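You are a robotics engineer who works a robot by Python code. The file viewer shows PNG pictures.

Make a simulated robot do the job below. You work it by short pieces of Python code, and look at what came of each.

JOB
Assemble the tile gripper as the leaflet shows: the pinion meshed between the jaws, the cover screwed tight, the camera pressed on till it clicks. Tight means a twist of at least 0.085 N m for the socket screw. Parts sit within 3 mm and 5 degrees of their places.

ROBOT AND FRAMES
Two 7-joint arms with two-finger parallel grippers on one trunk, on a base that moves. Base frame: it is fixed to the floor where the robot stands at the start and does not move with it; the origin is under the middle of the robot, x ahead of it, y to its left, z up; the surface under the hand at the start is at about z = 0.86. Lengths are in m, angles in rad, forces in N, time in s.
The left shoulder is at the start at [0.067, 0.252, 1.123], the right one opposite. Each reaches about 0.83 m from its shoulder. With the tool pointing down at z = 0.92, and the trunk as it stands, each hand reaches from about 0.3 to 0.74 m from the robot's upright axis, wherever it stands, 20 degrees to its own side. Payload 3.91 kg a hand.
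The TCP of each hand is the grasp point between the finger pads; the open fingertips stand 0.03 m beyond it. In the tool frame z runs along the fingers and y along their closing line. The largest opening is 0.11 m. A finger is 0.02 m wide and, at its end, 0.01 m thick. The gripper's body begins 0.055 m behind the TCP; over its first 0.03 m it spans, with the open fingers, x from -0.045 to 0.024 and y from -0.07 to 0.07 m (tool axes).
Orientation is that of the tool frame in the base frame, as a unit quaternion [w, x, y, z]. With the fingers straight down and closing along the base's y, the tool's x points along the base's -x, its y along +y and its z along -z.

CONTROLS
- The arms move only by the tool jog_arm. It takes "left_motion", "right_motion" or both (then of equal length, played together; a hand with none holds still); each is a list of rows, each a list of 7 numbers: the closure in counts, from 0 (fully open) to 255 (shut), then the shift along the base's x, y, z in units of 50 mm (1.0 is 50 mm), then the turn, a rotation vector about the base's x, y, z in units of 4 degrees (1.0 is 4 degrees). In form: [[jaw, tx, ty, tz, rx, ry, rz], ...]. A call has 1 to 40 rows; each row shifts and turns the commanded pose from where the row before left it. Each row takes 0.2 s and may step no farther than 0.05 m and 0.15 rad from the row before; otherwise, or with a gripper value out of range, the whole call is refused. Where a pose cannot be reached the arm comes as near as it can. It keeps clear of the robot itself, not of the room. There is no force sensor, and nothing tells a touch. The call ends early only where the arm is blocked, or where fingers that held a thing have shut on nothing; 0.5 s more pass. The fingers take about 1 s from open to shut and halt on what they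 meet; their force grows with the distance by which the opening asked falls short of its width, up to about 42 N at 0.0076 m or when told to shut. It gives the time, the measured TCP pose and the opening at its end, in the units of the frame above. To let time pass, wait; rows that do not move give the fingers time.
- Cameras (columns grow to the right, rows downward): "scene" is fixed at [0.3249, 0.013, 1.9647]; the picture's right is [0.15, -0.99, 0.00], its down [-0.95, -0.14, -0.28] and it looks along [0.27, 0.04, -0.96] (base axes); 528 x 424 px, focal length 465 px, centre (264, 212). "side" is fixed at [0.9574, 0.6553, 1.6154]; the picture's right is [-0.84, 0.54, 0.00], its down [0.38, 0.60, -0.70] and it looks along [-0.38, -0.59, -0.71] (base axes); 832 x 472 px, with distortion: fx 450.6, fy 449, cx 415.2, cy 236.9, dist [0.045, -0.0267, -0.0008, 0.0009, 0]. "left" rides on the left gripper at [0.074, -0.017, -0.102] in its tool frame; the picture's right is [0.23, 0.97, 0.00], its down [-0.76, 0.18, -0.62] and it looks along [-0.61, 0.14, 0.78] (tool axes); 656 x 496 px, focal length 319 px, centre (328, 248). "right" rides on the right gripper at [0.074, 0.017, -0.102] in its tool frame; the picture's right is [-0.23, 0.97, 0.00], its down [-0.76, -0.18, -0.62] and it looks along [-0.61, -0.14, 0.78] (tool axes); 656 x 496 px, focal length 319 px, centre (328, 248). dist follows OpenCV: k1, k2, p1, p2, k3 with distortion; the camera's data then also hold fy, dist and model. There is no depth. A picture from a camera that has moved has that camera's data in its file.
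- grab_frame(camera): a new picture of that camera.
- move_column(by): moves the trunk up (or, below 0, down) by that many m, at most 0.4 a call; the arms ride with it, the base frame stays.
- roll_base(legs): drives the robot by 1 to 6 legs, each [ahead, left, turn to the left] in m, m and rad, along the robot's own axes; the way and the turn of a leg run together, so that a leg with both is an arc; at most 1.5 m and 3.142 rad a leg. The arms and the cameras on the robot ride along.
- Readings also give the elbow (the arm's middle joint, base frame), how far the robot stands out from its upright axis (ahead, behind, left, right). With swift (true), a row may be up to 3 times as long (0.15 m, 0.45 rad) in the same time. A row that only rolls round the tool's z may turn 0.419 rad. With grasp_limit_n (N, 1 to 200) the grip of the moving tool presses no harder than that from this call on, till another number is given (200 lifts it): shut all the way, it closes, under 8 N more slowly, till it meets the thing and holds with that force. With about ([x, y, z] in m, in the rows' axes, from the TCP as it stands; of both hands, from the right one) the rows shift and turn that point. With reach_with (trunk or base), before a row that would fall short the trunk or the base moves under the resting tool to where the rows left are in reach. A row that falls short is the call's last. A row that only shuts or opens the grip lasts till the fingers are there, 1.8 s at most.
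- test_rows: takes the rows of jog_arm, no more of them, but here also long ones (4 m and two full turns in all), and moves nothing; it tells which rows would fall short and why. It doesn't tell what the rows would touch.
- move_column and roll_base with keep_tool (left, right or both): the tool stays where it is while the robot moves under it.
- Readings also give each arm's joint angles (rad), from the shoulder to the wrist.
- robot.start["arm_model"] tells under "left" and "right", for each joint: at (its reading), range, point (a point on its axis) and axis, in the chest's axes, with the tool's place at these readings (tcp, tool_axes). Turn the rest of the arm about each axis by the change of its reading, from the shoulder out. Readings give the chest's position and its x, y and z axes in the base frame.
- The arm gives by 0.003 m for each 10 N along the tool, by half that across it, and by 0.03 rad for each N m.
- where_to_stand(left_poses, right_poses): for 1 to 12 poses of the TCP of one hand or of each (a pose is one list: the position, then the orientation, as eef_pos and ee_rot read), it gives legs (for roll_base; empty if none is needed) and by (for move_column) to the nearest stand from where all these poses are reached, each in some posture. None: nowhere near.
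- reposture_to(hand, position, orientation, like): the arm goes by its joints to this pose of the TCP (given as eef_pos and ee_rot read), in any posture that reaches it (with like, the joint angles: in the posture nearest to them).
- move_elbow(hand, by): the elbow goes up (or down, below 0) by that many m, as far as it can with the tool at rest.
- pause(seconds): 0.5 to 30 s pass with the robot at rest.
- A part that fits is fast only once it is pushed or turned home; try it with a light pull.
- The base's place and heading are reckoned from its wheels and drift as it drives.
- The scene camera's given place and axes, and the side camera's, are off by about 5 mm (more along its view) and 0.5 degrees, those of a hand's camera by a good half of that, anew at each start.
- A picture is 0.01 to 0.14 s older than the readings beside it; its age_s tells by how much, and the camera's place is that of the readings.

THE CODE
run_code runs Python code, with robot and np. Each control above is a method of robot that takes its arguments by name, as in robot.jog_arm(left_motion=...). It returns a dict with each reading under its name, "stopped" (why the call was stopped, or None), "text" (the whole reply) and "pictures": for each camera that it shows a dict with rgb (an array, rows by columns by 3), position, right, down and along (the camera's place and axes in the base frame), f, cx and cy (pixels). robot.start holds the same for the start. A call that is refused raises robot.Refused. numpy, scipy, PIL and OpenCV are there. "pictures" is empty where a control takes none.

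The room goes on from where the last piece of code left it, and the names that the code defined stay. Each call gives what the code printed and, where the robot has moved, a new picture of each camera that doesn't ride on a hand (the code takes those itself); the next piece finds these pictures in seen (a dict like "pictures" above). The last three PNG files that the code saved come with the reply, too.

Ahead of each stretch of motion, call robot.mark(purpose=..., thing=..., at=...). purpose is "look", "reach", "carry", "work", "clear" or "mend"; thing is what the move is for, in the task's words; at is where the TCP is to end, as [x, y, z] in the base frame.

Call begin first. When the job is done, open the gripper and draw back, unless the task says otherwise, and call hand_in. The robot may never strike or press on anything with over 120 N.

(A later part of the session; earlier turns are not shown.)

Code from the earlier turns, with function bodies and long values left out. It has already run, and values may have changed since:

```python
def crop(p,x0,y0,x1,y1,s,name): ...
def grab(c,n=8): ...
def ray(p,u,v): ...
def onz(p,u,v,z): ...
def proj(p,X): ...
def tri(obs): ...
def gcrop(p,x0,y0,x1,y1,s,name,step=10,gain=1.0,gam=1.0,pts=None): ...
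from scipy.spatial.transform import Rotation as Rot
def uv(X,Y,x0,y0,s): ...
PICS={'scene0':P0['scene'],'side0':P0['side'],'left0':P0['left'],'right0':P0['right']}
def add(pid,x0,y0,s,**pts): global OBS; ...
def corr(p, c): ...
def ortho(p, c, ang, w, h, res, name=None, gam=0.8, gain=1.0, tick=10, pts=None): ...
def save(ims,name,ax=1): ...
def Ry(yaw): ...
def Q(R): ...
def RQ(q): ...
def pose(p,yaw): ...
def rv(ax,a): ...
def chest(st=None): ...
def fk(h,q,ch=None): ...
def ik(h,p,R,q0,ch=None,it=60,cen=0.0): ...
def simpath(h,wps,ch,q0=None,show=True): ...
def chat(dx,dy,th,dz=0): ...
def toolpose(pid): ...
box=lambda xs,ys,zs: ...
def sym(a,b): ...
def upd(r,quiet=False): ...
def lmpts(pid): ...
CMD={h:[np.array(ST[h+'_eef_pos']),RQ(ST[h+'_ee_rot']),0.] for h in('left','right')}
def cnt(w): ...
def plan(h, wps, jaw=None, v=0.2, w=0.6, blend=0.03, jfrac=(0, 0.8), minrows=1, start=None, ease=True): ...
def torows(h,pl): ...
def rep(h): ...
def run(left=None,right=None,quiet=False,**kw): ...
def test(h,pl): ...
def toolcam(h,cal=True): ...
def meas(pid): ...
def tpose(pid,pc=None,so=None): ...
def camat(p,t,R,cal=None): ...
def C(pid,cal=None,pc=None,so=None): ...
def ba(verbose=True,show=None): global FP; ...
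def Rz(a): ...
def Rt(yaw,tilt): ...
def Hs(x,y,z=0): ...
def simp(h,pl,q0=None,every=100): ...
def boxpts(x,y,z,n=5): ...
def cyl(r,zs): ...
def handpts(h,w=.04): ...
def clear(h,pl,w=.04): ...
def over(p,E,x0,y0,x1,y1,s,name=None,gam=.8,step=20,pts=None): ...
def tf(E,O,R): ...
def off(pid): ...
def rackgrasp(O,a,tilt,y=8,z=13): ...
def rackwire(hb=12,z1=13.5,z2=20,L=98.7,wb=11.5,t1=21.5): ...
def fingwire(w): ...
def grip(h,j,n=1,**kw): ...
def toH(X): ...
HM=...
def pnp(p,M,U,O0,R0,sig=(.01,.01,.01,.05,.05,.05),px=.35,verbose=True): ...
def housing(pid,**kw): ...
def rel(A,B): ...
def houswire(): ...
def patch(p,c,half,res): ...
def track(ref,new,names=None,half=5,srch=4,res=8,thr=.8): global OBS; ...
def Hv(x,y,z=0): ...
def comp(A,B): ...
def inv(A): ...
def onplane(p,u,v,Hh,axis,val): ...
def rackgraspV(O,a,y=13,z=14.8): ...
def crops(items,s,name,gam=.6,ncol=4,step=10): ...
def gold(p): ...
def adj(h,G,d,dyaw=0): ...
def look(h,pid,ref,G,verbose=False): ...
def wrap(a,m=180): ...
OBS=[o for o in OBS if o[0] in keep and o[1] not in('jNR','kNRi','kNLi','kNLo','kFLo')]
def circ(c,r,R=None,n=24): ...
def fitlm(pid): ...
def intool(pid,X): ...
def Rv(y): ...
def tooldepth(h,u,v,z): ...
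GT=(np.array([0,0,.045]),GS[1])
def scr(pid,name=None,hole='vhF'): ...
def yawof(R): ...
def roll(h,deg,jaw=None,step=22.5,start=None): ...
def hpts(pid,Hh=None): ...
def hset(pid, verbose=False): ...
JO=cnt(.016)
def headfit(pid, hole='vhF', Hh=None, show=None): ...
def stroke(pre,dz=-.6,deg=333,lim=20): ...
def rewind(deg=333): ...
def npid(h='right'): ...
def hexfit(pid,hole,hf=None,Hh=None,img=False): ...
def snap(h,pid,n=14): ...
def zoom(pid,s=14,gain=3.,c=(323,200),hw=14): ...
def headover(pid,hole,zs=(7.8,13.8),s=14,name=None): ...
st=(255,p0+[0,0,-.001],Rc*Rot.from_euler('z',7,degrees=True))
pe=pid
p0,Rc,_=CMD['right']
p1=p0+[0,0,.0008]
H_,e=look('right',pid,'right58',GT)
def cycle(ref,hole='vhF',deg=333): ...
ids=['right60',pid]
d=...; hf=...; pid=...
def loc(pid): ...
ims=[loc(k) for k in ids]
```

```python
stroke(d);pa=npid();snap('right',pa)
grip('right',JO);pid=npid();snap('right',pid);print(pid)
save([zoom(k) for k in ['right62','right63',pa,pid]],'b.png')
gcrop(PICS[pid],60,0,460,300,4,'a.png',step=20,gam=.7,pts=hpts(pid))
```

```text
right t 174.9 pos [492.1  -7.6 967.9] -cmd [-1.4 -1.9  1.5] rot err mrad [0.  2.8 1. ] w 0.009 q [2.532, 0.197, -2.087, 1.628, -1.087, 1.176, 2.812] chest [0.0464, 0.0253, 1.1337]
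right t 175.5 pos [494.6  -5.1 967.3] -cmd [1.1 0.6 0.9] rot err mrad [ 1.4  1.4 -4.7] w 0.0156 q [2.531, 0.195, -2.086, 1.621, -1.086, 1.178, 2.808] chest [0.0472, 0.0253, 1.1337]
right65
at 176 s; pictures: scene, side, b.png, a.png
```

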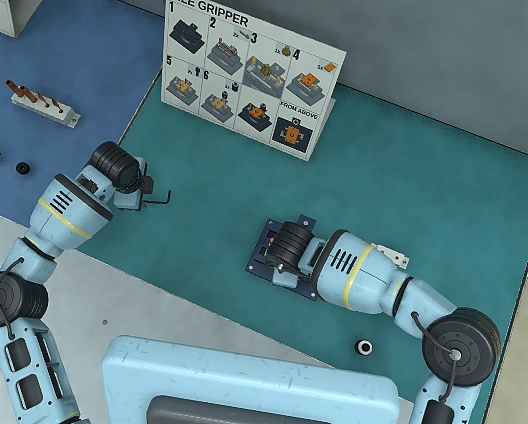

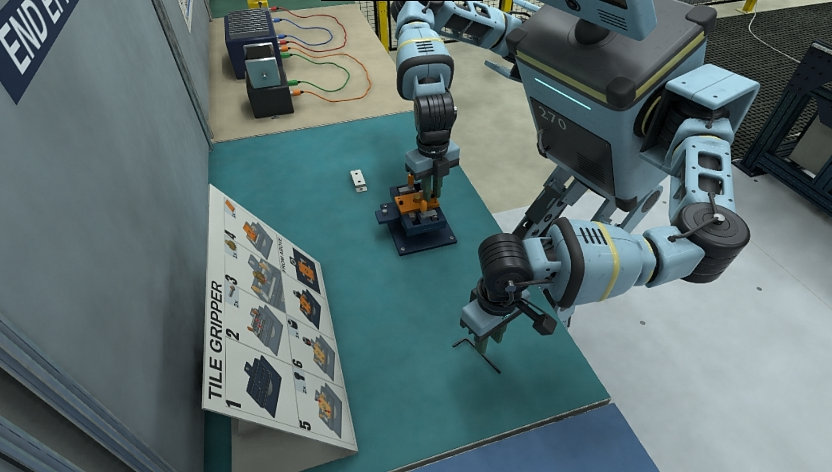

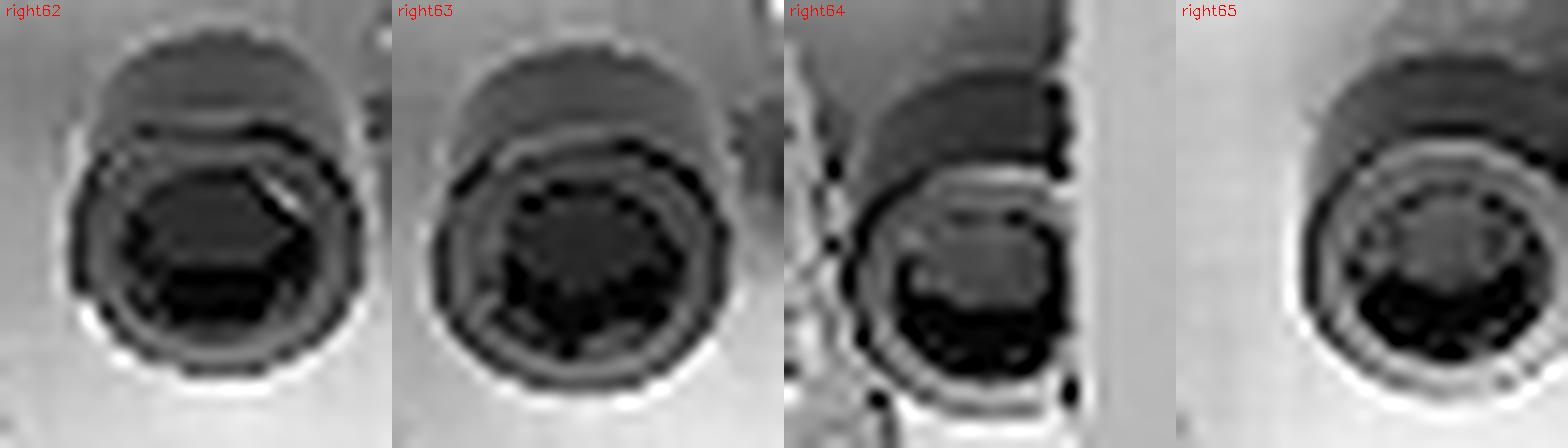

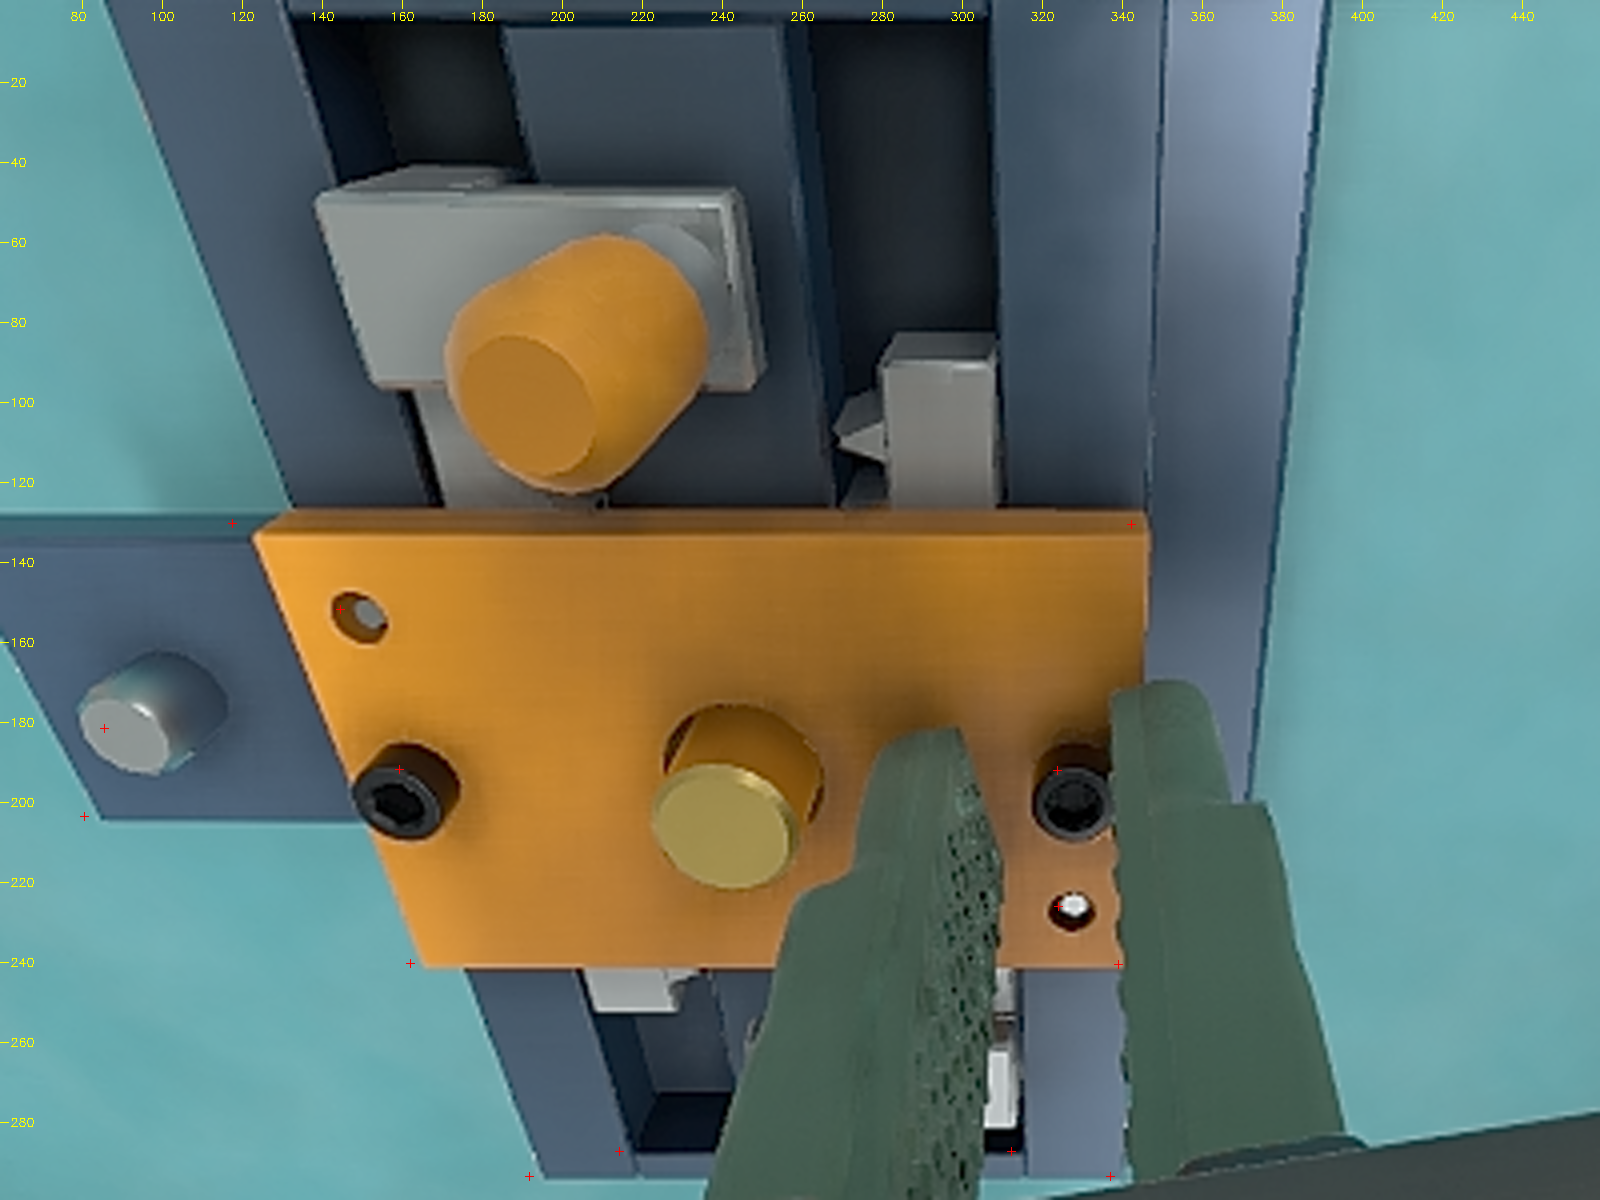

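```python
import inspect
snap('scene','sceneK');snap('side','sideK');snap('left','left13')
gcrop(PICS['sceneK'],0,0,528,424,2,'/tmp/a.png',step=50,gam=.8)
gcrop(PICS['sideK'],0,0,832,472,1.6,'/tmp/b.png',step=50,gam=.8)
gcrop(PICS['left13'],0,0,656,496,2,'/tmp/c.png',step=50,gam=.8)
print(robot.start['arm_model'])
```

```text
{'left': {'at': [2.52916, 0.45082, -1.24267, 1.8792, 2.16962, -1.90503, 1.60466], 'range': [[-1.15192, 2.96706], [-0.40143, 2.56563], [-2.56563, 2.56563], [0.03491, 2.51327], [-2.86234, 2.86234], [-2.00713, 2.00713], [-3.00197, 3.00197]], 'point': [[0.02, 0.182, 0.0], [0.02, 0.252, 0.0], [0.0717, 0.2955, 0.0735], [0.1914, 0.3714, 0.2608], [0.188, 0.2833, 0.3136], [0.1499, 0.0861, 0.3709], [0.1757, 0.0861, 0.3224]], 'axis': [[0.0, -1.0, 0.0], [-0.8183, 0.0, 0.5748], [-0.5174, -0.4357, -0.7365], [0.8553, -0.2901, -0.4293], [0.1824, 0.9441, -0.2745], [-0.8827, 0.0342, -0.4688], [-0.4691, 0.0, 0.8832]], 'slides': [False, False, False, False, False, False, False], 'tcp': [0.239, 0.0861, 0.2031], 'tool_axes': [[-0.8832, 0.0004, -0.4691], [0.0003, 1.0, 0.0002], [0.4691, 0.0, -0.8832]]}, 'right': {'at': [2.4213, 0.72134, -1.22348, 1.94761, -1.06203, 1.98549, -1.75632], 'range': [[-1.15192, 2.96706], [-0.40143, 2.56563], [-2.56563, 2.56563], [0.03491, 2.51327], [-2.86234, 2.86234], [-2.00713, 2.00713], [-3.00197, 3.00197]], 'point': [[0.02, -0.182, 0.0], [0.02, -0.252, 0.0], [0.0695, -0.3179, 0.0563], [0.1895, -0.4506, 0.2086], [0.2011, -0.3728, 0.2747], [0.1929, -0.1849, 0.3656], [0.2187, -0.1849, 0.317]], 'axis': [[0.0, -1.0, 0.0], [0.7516, 0.0, -0.6597], [0.4954, -0.6604, 0.5644], [-0.8549, -0.2556, 0.4514], [-0.0393, 0.8996, 0.435], [-0.8682, 0.1848, -0.4605], [0.4686, -0.0002, -0.8834]], 'slides': [False, False, False, False, False, False, False], 'tcp':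 [0.282, -0.1849, 0.1977], 'tool_axes': [[-0.8834, 0.0003, -0.4686], [0.0004, 1.0, -0.0001], [0.4686, -0.0002, -0.8834]]}}
at 176 s; pictures: a.png, b.png, c.png
```

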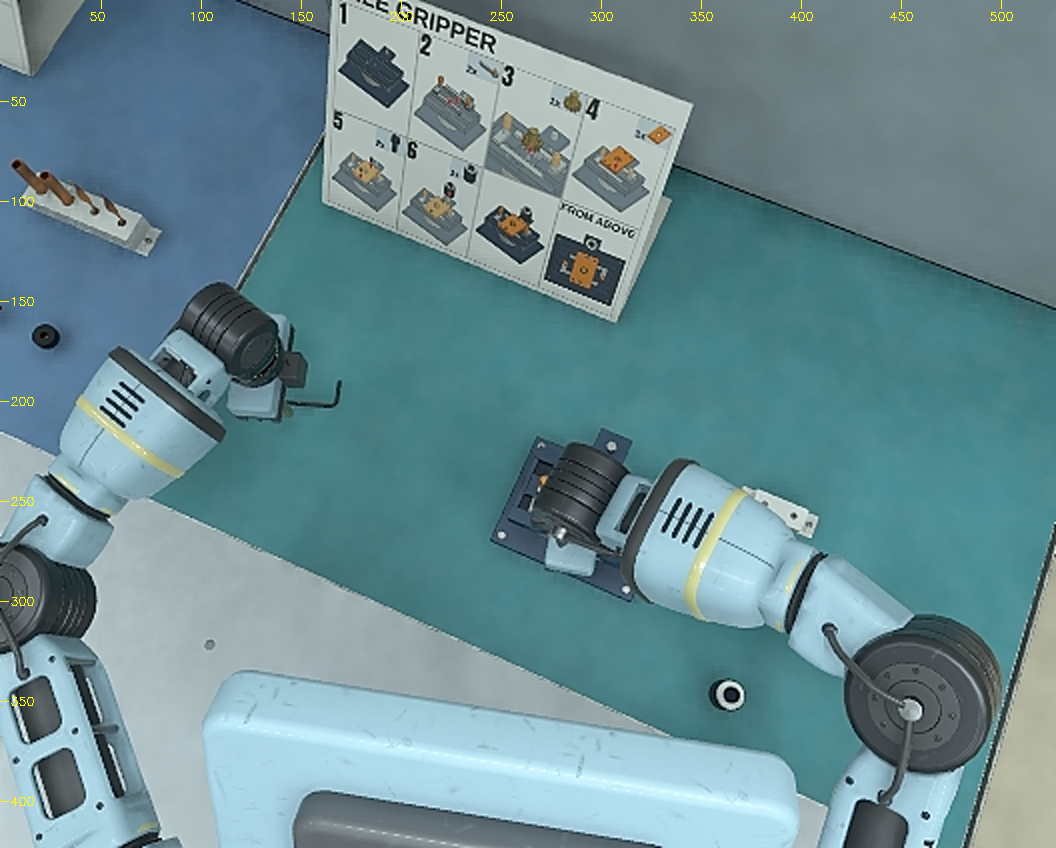

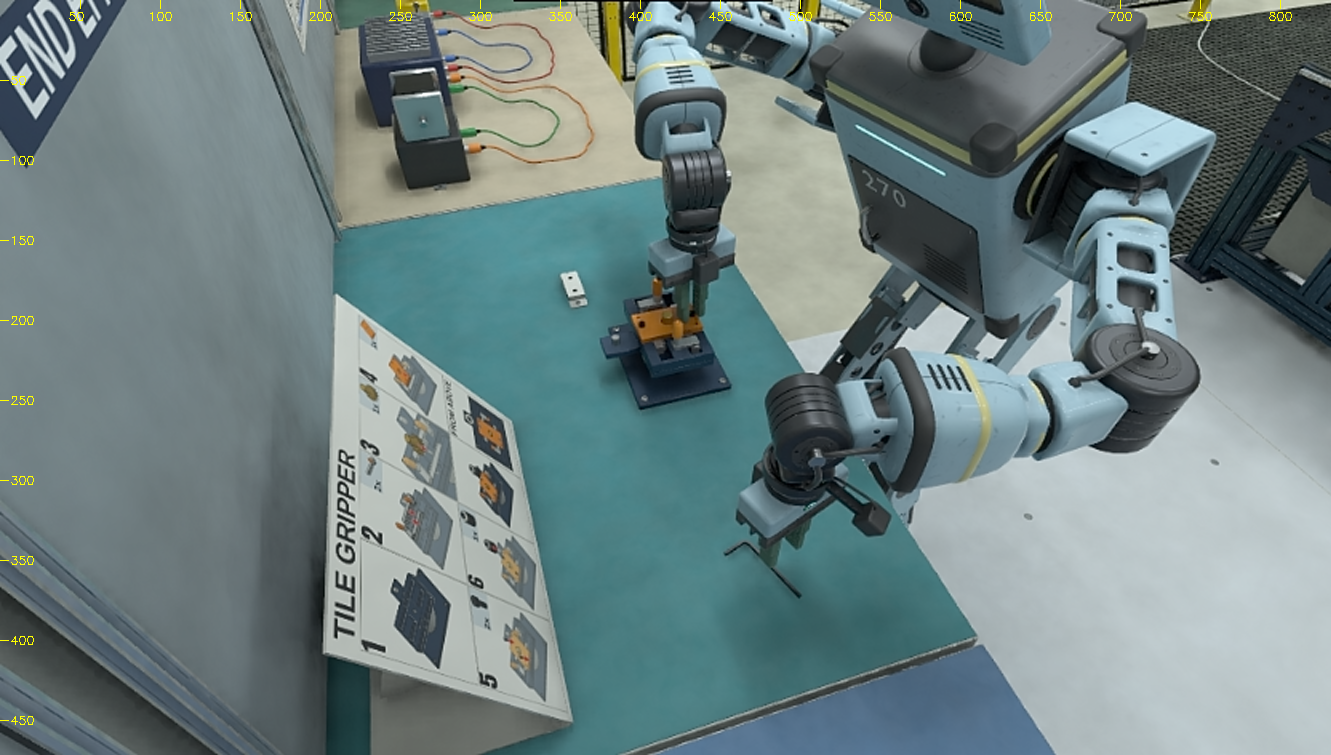

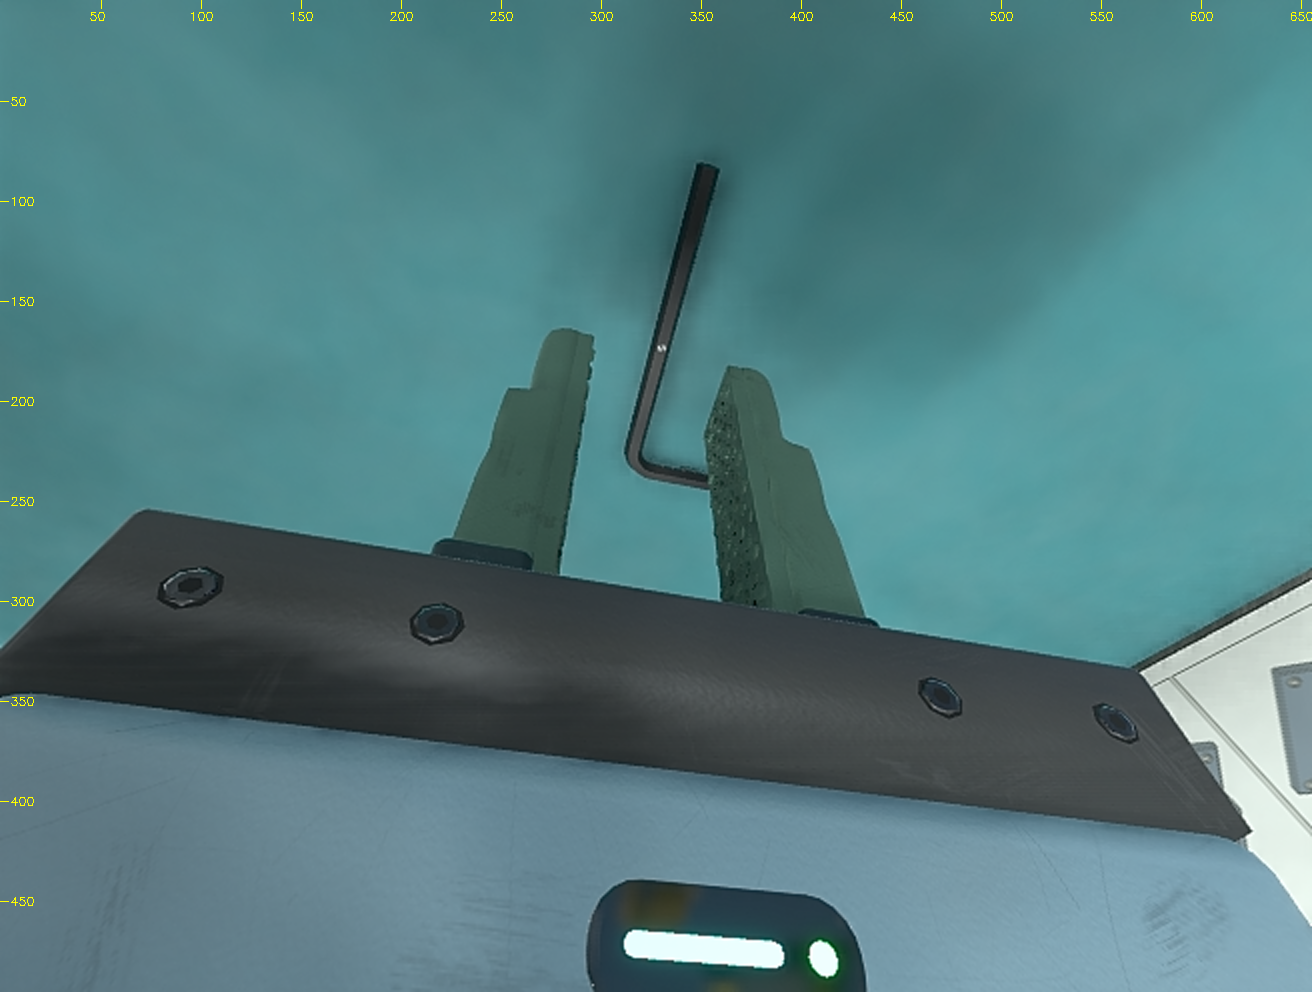

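```python
for k in PICS:
    if k.startswith('right') and k[5:].isdigit() and int(k[5:])>=40:
        d,R=off(k);st=PICS[k]['st']
        print(k,round(st['t'],1),np.round(d*1000,1),np.round(R.as_rotvec()*1000,1),st['right_gripper_width'],st['right_joint angles'][6],round(yawof(PICS[k]['cmd'][1]),1))
snap('right','right66')
gcrop(PICS['right66'],223,120,423,290,6,'/tmp/a.png',step=20,gam=.6)
save([np.concatenate([zoom(k) for k in ['right62','right63','right64','right65']],1)],'/tmp/b.png',0)
```

```text
right40 87.3 [ 0.6 -0.6  2.4] [ 1.  -4.8 -8.9] 0.0088 0.264 -135.9
right41 89.2 [ 1.2 -1.2  1.5] [13.  -2.3 -5.8] 0.0088 2.775 74.1
right42 92.9 [ 1.2 -1.9  1.5] [ 4.6  2.5 -2. ] 0.0157 -2.901 47.1
right43 97.3 [-0.8 -0.2  0. ] [-4.2 -0.5 -1.6] 0.009 2.78 74.1
right44 101.0 [ 0.6 -1.   1.6] [ 6.   1.  -0.9] 0.0159 -2.899 47.1
right45 109.2 [ 0.4 -1.6  0.6] [4.8 0.6 6.3] 0.0154 -2.904 47.1
right46 117.2 [ 0.7 -1.5  1.5] [ 2.9 -4.9  1. ] 0.0159 -2.899 47.1
right47 118.9 [ 0.5 -0.2  0.8] [-3.5 -3.1 -0.1] 0.0088 -2.361 16.1
right48 120.2 [-0.1 -1.3  0.6] [ 0.7  0.8 -1.3] 0.0088 -0.805 -73.9
right49 121.5 [-1.2 -0.8  1.3] [-0.1  0.1 -3.5] 0.0088 0.756 -163.9
right50 123.0 [-0.6  1.3  0.6] [-4.2  0.5 -2.2] 0.0088 2.801 74.1
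right51 123.6 [ 1.6 -1.7  0.3] [ 1.7  0.8 -3.5] 0.0156 2.803 74.1
right52 129.9 [ 0.5 -1.1  2.6] [-1.8 -0.6 -2.1] 0.0187 -2.768 20.0
right53 131.3 [0.  0.1 0.9] [-0.1 -2.  -1.8] 0.0187 -2.761 20.0
right54 132.2 [-0.3  0.7  0.5] [-0.1 -2.  -1.8] 0.0089 -2.759 20.0
right55 135.9 [ 0.6 -2.8  2.2] [2.2 3.2 0.3] 0.0086 -2.838 58.0
right56 137.0 [-1.  -0.4  2.2] [-3.   2.3 -2.2] 0.0086 -2.838 58.0
right57 138.1 [-1.2  0.7  1.8] [-2.6  2.5 -2.8] 0.0086 -2.834 58.0
right58 139.4 [ 0.5 -3.3  2.8] [6.3 0.9 4.4] 0.0086 -2.836 58.0
right59 142.9 [-1.  -0.5  2.2] [ 0.8 -3.8 -2.9] 0.0086 2.793 88.0
right60 146.6 [ 1.  -1.7  1.5] [-3.4 -5.3 13.7] 0.0153 -2.899 61.0
right61 154.5 [-0.5 -1.3  1.6] [-4.7 -6.2 12.2] 0.0158 -2.89 61.0
right62 162.6 [-0.  -1.8  2.6] [-3.  -4.7 13.2] 0.0157 -2.896 61.0
right63 170.7 [-0.5 -1.3  2.1] [-1.3 -3.5 12.1] 0.0158 -2.894 61.0
right64 174.9 [-1.7 -1.5  0.9] [ 0.3  2.6 -1.6] 0.009 2.812 88.0
right65 175.5 [ 0.7 -0.4  1.3] [-0.   1.5 -4.4] 0.0156 2.808 88.0
at 176 s; pictures: a.png, b.png
```

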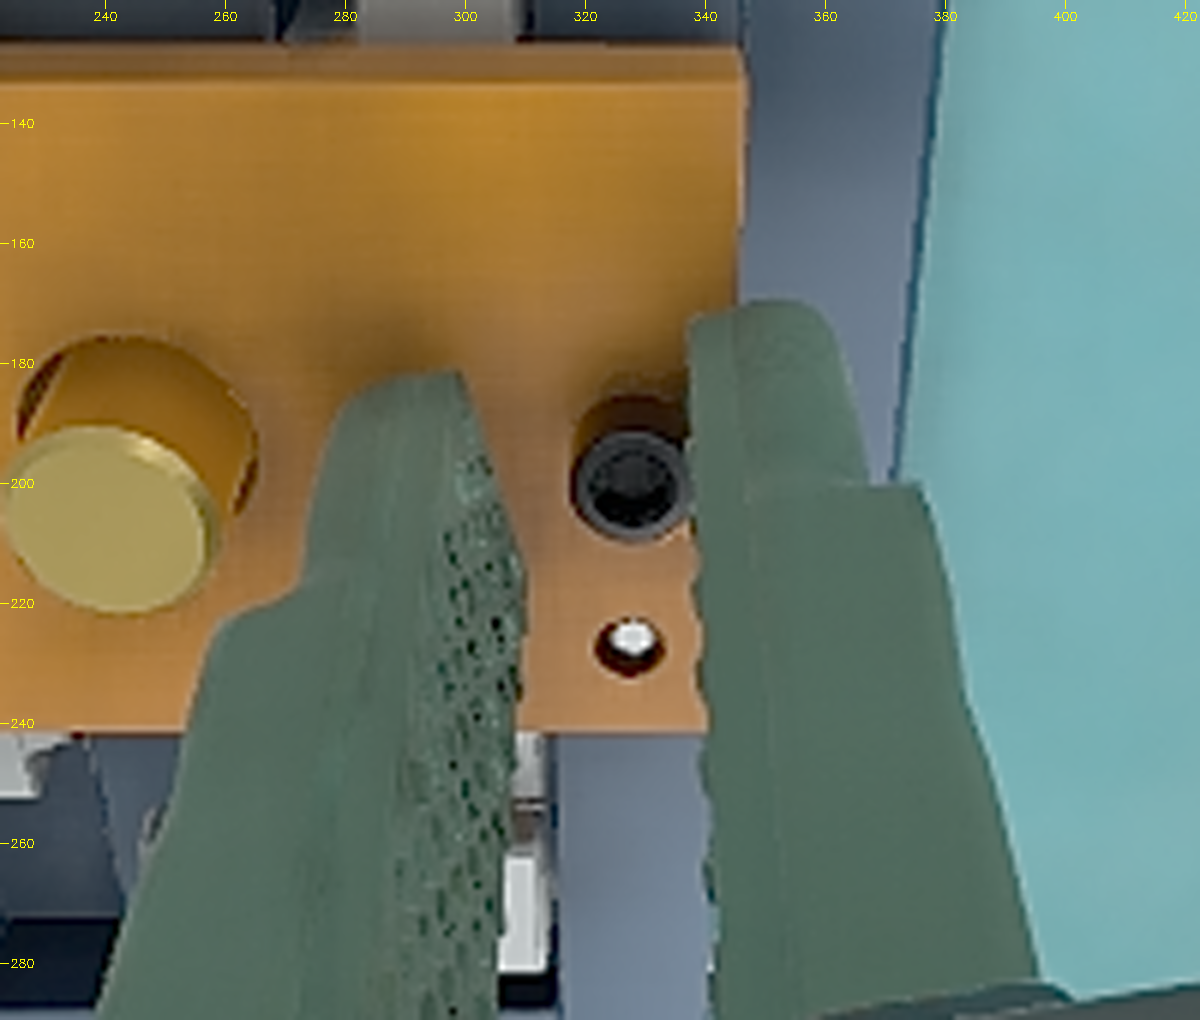

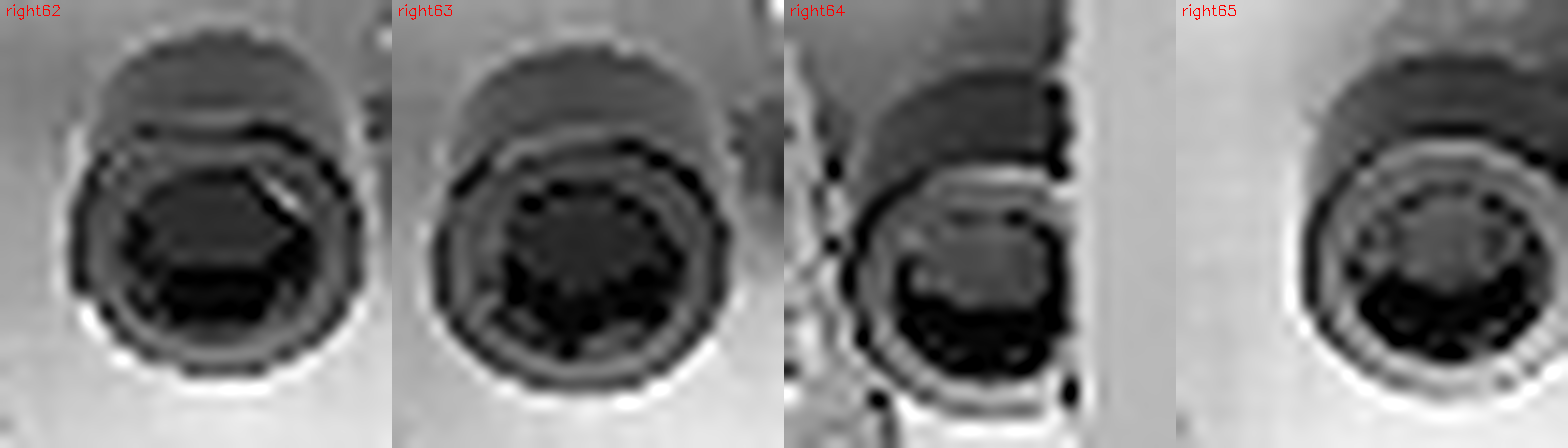

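```python
for z in (22.5,23.5,24.5): print(z,tooldepth('right',328.0,200.3,z))
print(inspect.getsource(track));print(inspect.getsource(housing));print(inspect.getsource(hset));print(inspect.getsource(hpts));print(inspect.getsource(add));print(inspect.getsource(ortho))
print(HM)
for k in ['right41','right43','right51','right59','right60','right63']:
    print(k,{n:np.round(v,1) for (p,n),v in OBS.items() if p==k} if isinstance(next(iter(OBS)),tuple) else OBS.get(k))
```

```text
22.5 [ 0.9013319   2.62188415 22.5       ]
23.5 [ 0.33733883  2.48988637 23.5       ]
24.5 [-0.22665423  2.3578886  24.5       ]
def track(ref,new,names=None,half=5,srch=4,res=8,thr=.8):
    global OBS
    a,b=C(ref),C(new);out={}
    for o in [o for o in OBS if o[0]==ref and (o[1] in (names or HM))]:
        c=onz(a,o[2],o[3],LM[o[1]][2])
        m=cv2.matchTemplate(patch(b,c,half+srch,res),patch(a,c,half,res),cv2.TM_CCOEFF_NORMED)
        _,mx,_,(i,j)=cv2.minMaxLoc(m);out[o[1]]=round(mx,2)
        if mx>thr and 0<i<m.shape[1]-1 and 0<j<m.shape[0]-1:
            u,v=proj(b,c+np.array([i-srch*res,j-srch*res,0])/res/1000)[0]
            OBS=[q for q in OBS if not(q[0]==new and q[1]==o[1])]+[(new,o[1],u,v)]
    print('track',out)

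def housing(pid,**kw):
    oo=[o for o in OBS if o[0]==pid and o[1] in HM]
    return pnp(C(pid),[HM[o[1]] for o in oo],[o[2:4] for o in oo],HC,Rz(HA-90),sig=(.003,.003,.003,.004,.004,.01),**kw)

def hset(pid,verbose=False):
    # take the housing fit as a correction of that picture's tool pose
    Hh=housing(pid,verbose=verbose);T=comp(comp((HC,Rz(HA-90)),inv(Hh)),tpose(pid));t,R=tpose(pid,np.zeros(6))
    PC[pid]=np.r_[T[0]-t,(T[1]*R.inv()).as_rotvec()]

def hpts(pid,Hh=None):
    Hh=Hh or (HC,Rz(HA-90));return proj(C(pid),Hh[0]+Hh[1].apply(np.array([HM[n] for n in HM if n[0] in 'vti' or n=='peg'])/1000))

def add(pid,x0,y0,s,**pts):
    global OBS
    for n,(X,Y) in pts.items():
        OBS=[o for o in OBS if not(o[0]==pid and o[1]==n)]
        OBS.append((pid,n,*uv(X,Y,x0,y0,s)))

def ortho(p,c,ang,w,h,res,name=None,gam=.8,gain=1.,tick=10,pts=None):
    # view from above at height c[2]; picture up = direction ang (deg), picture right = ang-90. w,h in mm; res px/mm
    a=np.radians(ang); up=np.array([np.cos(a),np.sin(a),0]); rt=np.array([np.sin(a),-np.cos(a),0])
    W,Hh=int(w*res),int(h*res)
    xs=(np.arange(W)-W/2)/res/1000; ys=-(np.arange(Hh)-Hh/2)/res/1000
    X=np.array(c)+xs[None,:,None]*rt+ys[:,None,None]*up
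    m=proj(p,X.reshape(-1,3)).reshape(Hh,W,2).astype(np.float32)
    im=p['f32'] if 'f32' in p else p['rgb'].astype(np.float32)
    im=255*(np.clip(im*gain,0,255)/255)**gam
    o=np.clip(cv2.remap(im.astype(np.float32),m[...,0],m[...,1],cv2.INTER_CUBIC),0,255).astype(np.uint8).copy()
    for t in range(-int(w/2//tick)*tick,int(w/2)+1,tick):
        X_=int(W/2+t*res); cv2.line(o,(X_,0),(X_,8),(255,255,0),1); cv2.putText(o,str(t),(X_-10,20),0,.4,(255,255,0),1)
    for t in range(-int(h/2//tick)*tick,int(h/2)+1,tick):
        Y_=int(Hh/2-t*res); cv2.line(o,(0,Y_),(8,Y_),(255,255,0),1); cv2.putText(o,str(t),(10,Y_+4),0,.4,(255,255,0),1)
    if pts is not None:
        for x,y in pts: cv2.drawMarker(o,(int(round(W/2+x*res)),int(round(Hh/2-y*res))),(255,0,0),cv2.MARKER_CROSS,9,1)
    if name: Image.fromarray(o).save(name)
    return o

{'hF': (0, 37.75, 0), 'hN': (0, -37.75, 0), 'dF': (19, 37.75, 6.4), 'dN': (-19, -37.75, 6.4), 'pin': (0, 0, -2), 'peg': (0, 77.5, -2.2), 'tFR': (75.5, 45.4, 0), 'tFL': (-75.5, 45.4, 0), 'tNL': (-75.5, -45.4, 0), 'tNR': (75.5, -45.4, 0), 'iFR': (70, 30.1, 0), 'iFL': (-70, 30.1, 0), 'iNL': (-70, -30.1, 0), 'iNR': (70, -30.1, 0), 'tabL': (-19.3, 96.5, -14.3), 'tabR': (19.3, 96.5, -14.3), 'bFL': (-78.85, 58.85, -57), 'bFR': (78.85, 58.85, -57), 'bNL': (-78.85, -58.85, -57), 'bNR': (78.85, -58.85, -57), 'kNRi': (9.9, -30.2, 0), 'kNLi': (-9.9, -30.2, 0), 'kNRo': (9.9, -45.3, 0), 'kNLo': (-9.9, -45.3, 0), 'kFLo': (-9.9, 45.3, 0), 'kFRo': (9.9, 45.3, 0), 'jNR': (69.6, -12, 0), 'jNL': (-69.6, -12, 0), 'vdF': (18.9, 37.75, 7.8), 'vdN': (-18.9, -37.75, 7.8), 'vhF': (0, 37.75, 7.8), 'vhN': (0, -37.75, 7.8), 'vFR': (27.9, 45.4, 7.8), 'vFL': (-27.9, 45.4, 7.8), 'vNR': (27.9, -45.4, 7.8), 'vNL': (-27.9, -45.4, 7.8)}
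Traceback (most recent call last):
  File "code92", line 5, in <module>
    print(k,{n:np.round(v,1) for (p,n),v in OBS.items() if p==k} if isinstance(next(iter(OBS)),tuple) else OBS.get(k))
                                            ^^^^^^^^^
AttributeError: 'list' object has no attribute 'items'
at 176 s; pictures: none, as the robot has not moved
```

```python
p0,Rc,j=CMD['right'];p1=p0+Rc.apply([0.0002,0.0015,0])
robot.mark(purpose='work',thing='socket screw (light pull check)',at=[float(x) for x in p1+[0,0,.005]])
run(right=[(j,p1,Rc),(255,p1,Rc)],grasp_limit_n=10)
a=npid();snap('right',a)
run(right=[(255,p1+[0,0,.0025],Rc),(255,p1+[0,0,.005],Rc)])
b=npid();snap('right',b)
print(a,b,np.round(off(a)[0]*1000,2),np.round(off(b)[0]*1000,2))
crops([(PICS[a],273,150,100,100),(PICS[b],273,150,100,100)],7,'/tmp/a.png',ncol=2,step=20)
```

```text
right t 176.4 pos [492.   -6.8 967.8] -cmd [-0.  -0.9  1.4] rot err mrad [-1.4  1.4  6.6] w 0.0088 q [2.534, 0.199, -2.086, 1.632, -1.087, 1.176, 2.808] chest [0.0471, 0.0253, 1.1337]
right t 177.0 pos [492.1  -6.8 967.8] -cmd [ 0.1 -0.9 -3.6] rot err mrad [-1.3  7.1  6.6] w 0.0086 q [2.532, 0.197, -2.084, 1.628, -1.086, 1.18, 2.805] chest [0.0474, 0.0253, 1.1336]
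right66 right67 [-0.31 -0.67  1.55] [ 0.02 -0.62 -3.66]
at 177 s; pictures: scene, side, a.png
```

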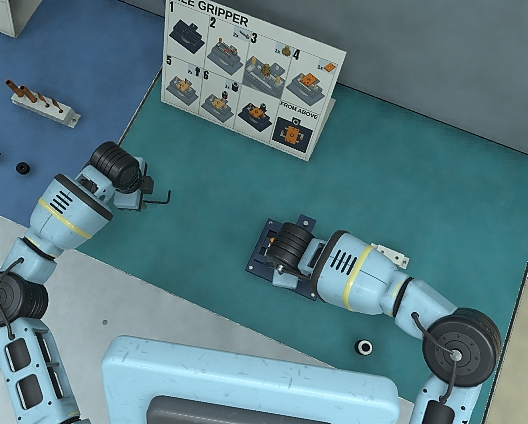

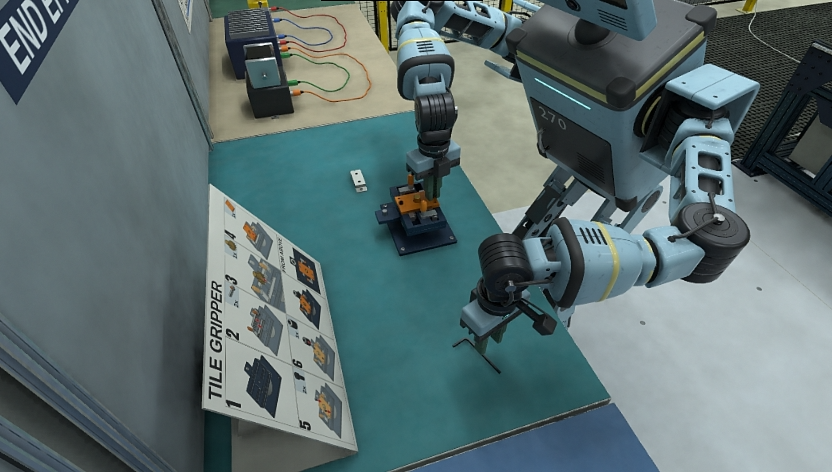

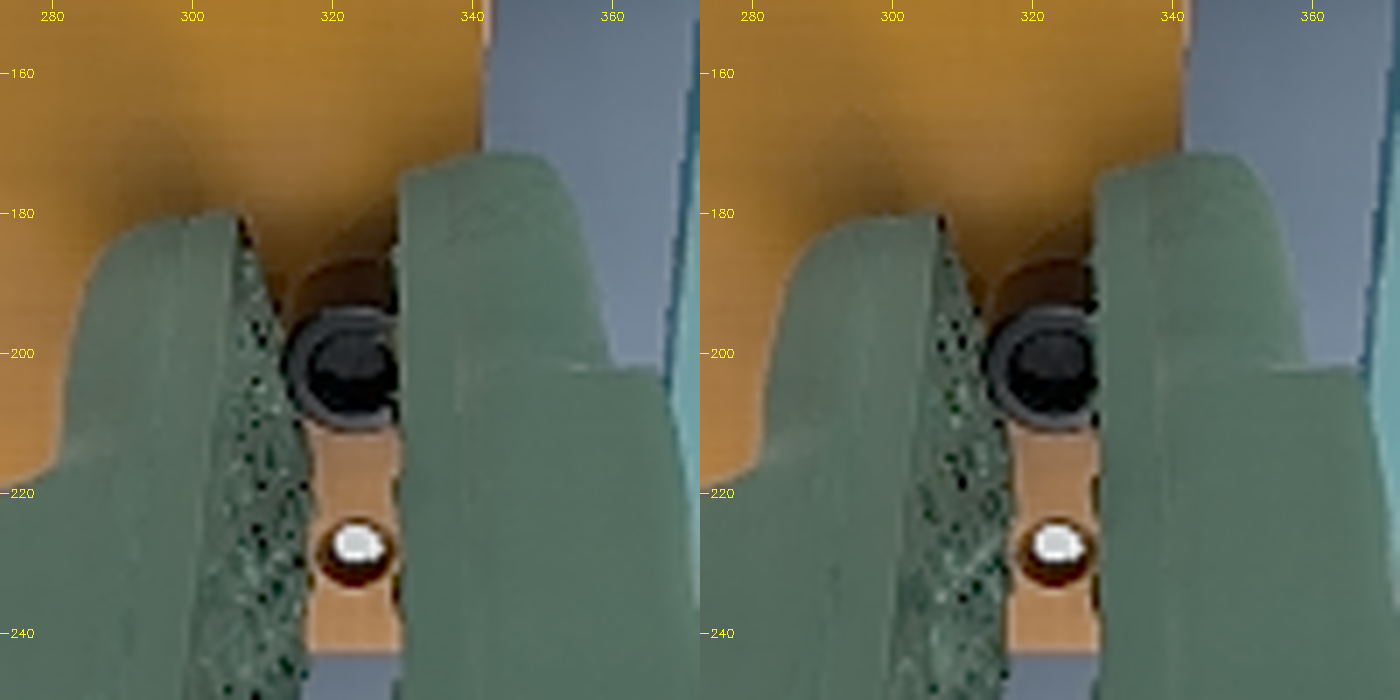

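```python
p2=p1+[0,-.0004,.0003]
robot.mark(purpose='work',thing='socket screw',at=[float(x) for x in p2])
run(right=[(255,p2,Rc),(255,p2,Rc*Rot.from_euler('z',2,degrees=True))]+roll('right',24,start=(255,p2,Rc*Rot.from_euler('z',2,degrees=True)),step=8),grasp_limit_n=25)
c=npid();snap('right',c);print(c,np.round(off(c)[0]*1000,2),np.round(off(c)[1].as_rotvec()*1000,1))
save([np.concatenate([zoom(k) for k in ['right65','right66','right67',c]],1)],'/tmp/b.png',0)
```

```text
right t 178.5 pos [491.9  -6.7 967.7] -cmd [-0.1 -0.4  1. ] rot err mrad [-0.3  4.5  1.8] w 0.0085 q [2.78, -0.007, -2.442, 1.63, -0.649, 0.911, 3.007] chest [0.047, 0.0256, 1.1339]
right68 [-0.1  -0.37  1.02] [-1.2  3.9 -0.2]
at 178 s; pictures: scene, side, b.png
```

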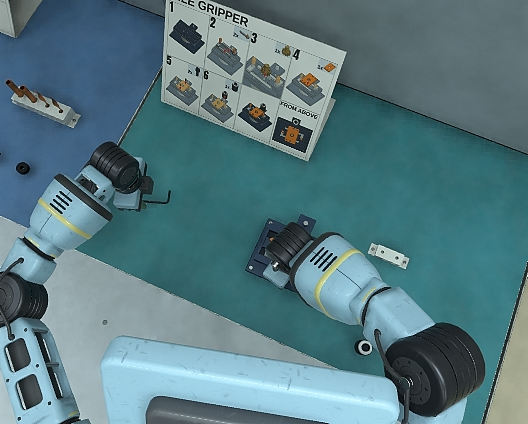

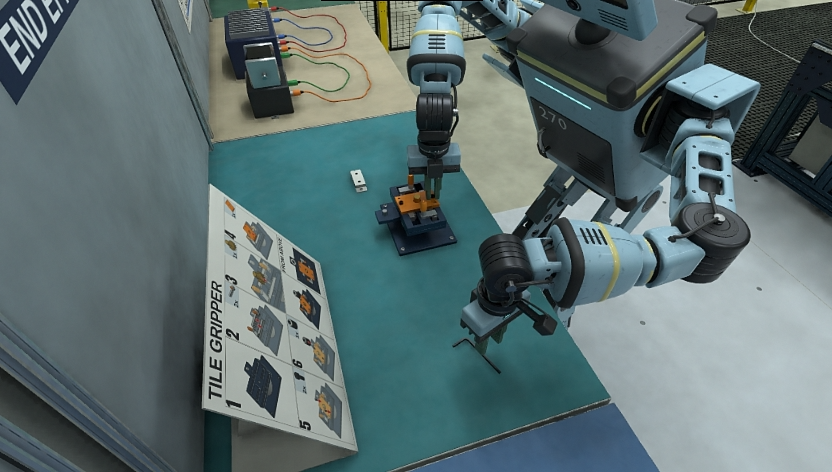

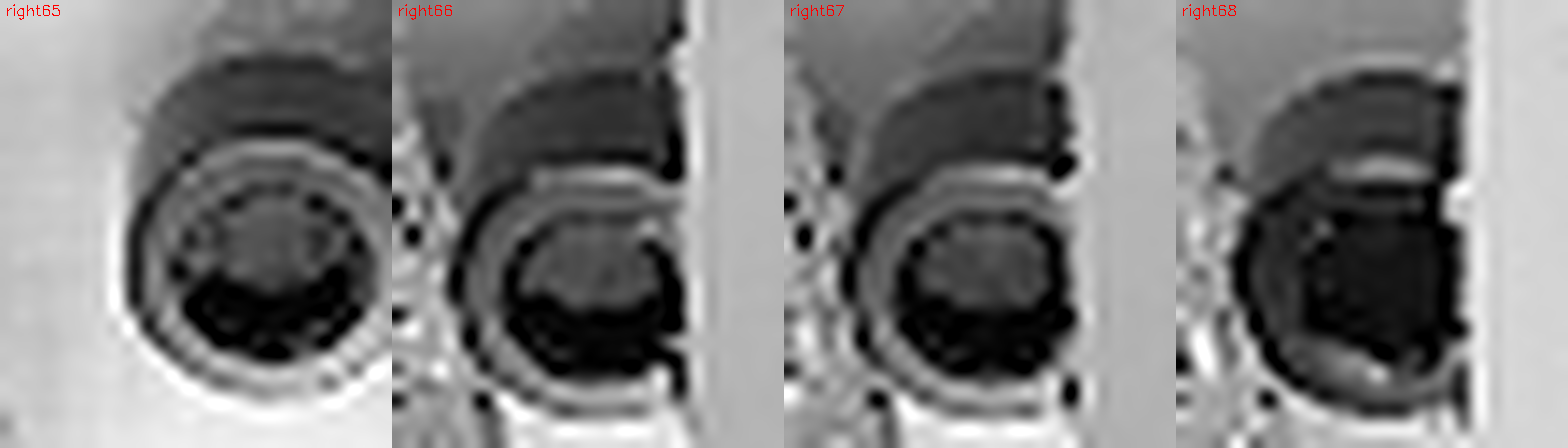

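```python
p0,Rc,_=CMD['right']
robot.mark(purpose='work',thing='socket screw',at=[float(x) for x in p0])
run(right=[(JO,p0,Rc)])
d=npid();snap('right',d,n=30);print(d,np.round(off(d)[0]*1000,2),np.round(off(d)[1].as_rotvec()*1000,1))
pl=roll('right',-359,start=(JO,p0,Rc),step=23.9)
r=test('right',pl)
if 'every row' in r['text']:
    run(right=pl)
    e=npid();snap('right',e,n=30);track('right60',e,thr=.85);Hh=housing(e,verbose=False);print(rel(Hh,comp(tpose(e),GT)),headfit(e,'vhN',Hh))
    for k in ['right60','right61','right62','right63']: print(k,headfit(k,'vhN'))
    save([np.concatenate([zoom(k) for k in ['right60','right61','right62']],1),np.concatenate([zoom(k) for k in ['right63',e,d]],1)],'/tmp/b.png',0)
```

```text
right t 179.0 pos [491.9  -7.1 967.7] -cmd [-0.1 -0.8  1. ] rot err mrad [-0.3  4.5  0.1] w 0.0157 q [2.78, -0.007, -2.44, 1.63, -0.651, 0.911, 3.009] chest [0.047, 0.0253, 1.134]
right69 [-0.14 -0.72  1.03] [-1.1  3.9 -1.2]
16 every row is in reach
right t 182.7 pos [492.3  -6.5 968.2] -cmd [ 0.3 -0.2  1.5] rot err mrad [1.7 1.  8.6] w 0.0157 q [2.224, 0.297, -1.681, 1.632, -1.415, 1.501, -2.897] chest [0.0471, 0.0253, 1.1335]
track {'tNR': 0.98, 'iNR': 0.97, 'iFR': 0.91, 'tFR': 1.0, 'vFR': 0.98, 'vdF': 0.96, 'tabR': 0.99, 'tabL': 0.99, 'peg': 0.94, 'bNL': 0.92}
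(array([  0.76, -38.54,  -4.95]), array([  0.17,  -0.13, -13.17])) [ 0.79 13.8   0.8 ]
right60 [ 0.8 16.1 -0. ]
right61 [ 0.92 15.8   0.4 ]
right62 [ 0.88 14.7   0.6 ]
right63 [ 0.88 14.4   0.4 ]
at 183 s; pictures: scene, side, b.png
```

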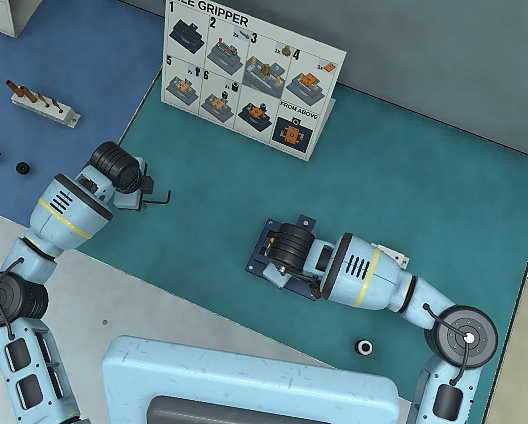

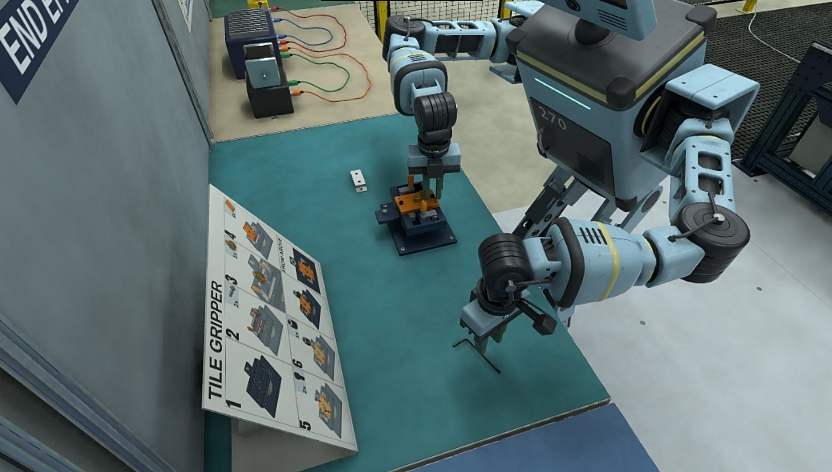

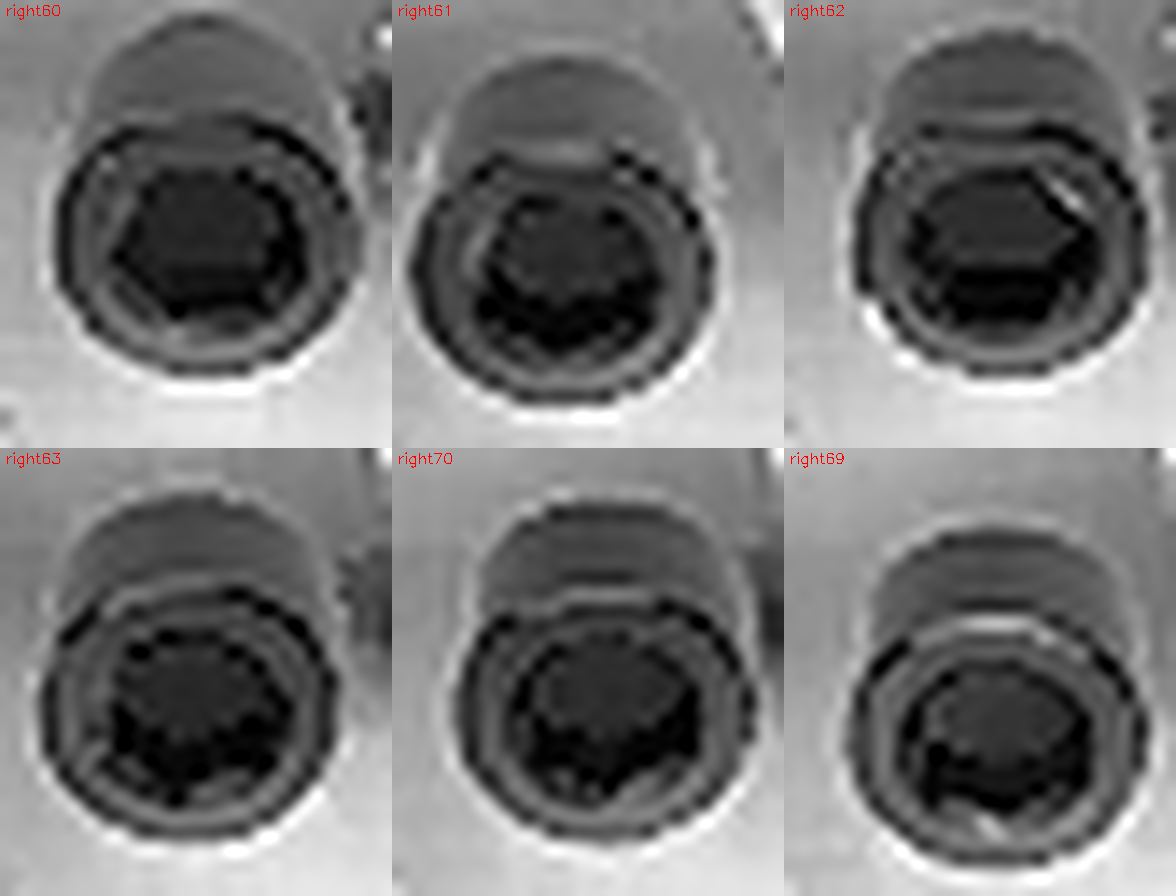

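```python
robot.mark(purpose='work',thing='socket screw',at=[float(x) for x in CMD['right'][0]])
stroke((-.3,.4,-.2),dz=-.3,deg=333,lim=25)
a=npid();snap('right',a,n=30);print(a,np.round(off(a)[0]*1000,2),np.round(off(a)[1].as_rotvec()*1000,1))
grip('right',JO)
b=npid();snap('right',b,n=30);print(b,np.round(off(b)[0]*1000,2),np.round(off(b)[1].as_rotvec()*1000,1))
save([np.concatenate([zoom('right65',c=(327,200)),zoom('right66'),zoom(a),zoom(b)],1)],'/tmp/b.png',0)
```

```text
right t 186.9 pos [492.   -6.5 967.7] -cmd [-0.5 -0.4  1.5] rot err mrad [ 0. -0.  1.] w 0.0085 q [2.62, 0.145, -2.203, 1.634, -0.97, 1.08, 2.754] chest [0.0471, 0.0255, 1.1337]
right71 [-1.1  -0.58  1.08] [ 0.1 -0.2  0.2]
right t 187.4 pos [492.7  -7.5 967.2] -cmd [ 0.2 -1.4  1. ] rot err mrad [1.4 1.4 1. ] w 0.0154 q [2.62, 0.148, -2.203, 1.635, -0.972, 1.082, 2.752] chest [0.0471, 0.0252, 1.1337]
right72 [-0.11 -1.58  1.23] [ 1.5  0.4 -0.3]
at 187 s; pictures: scene, side, b.png
```

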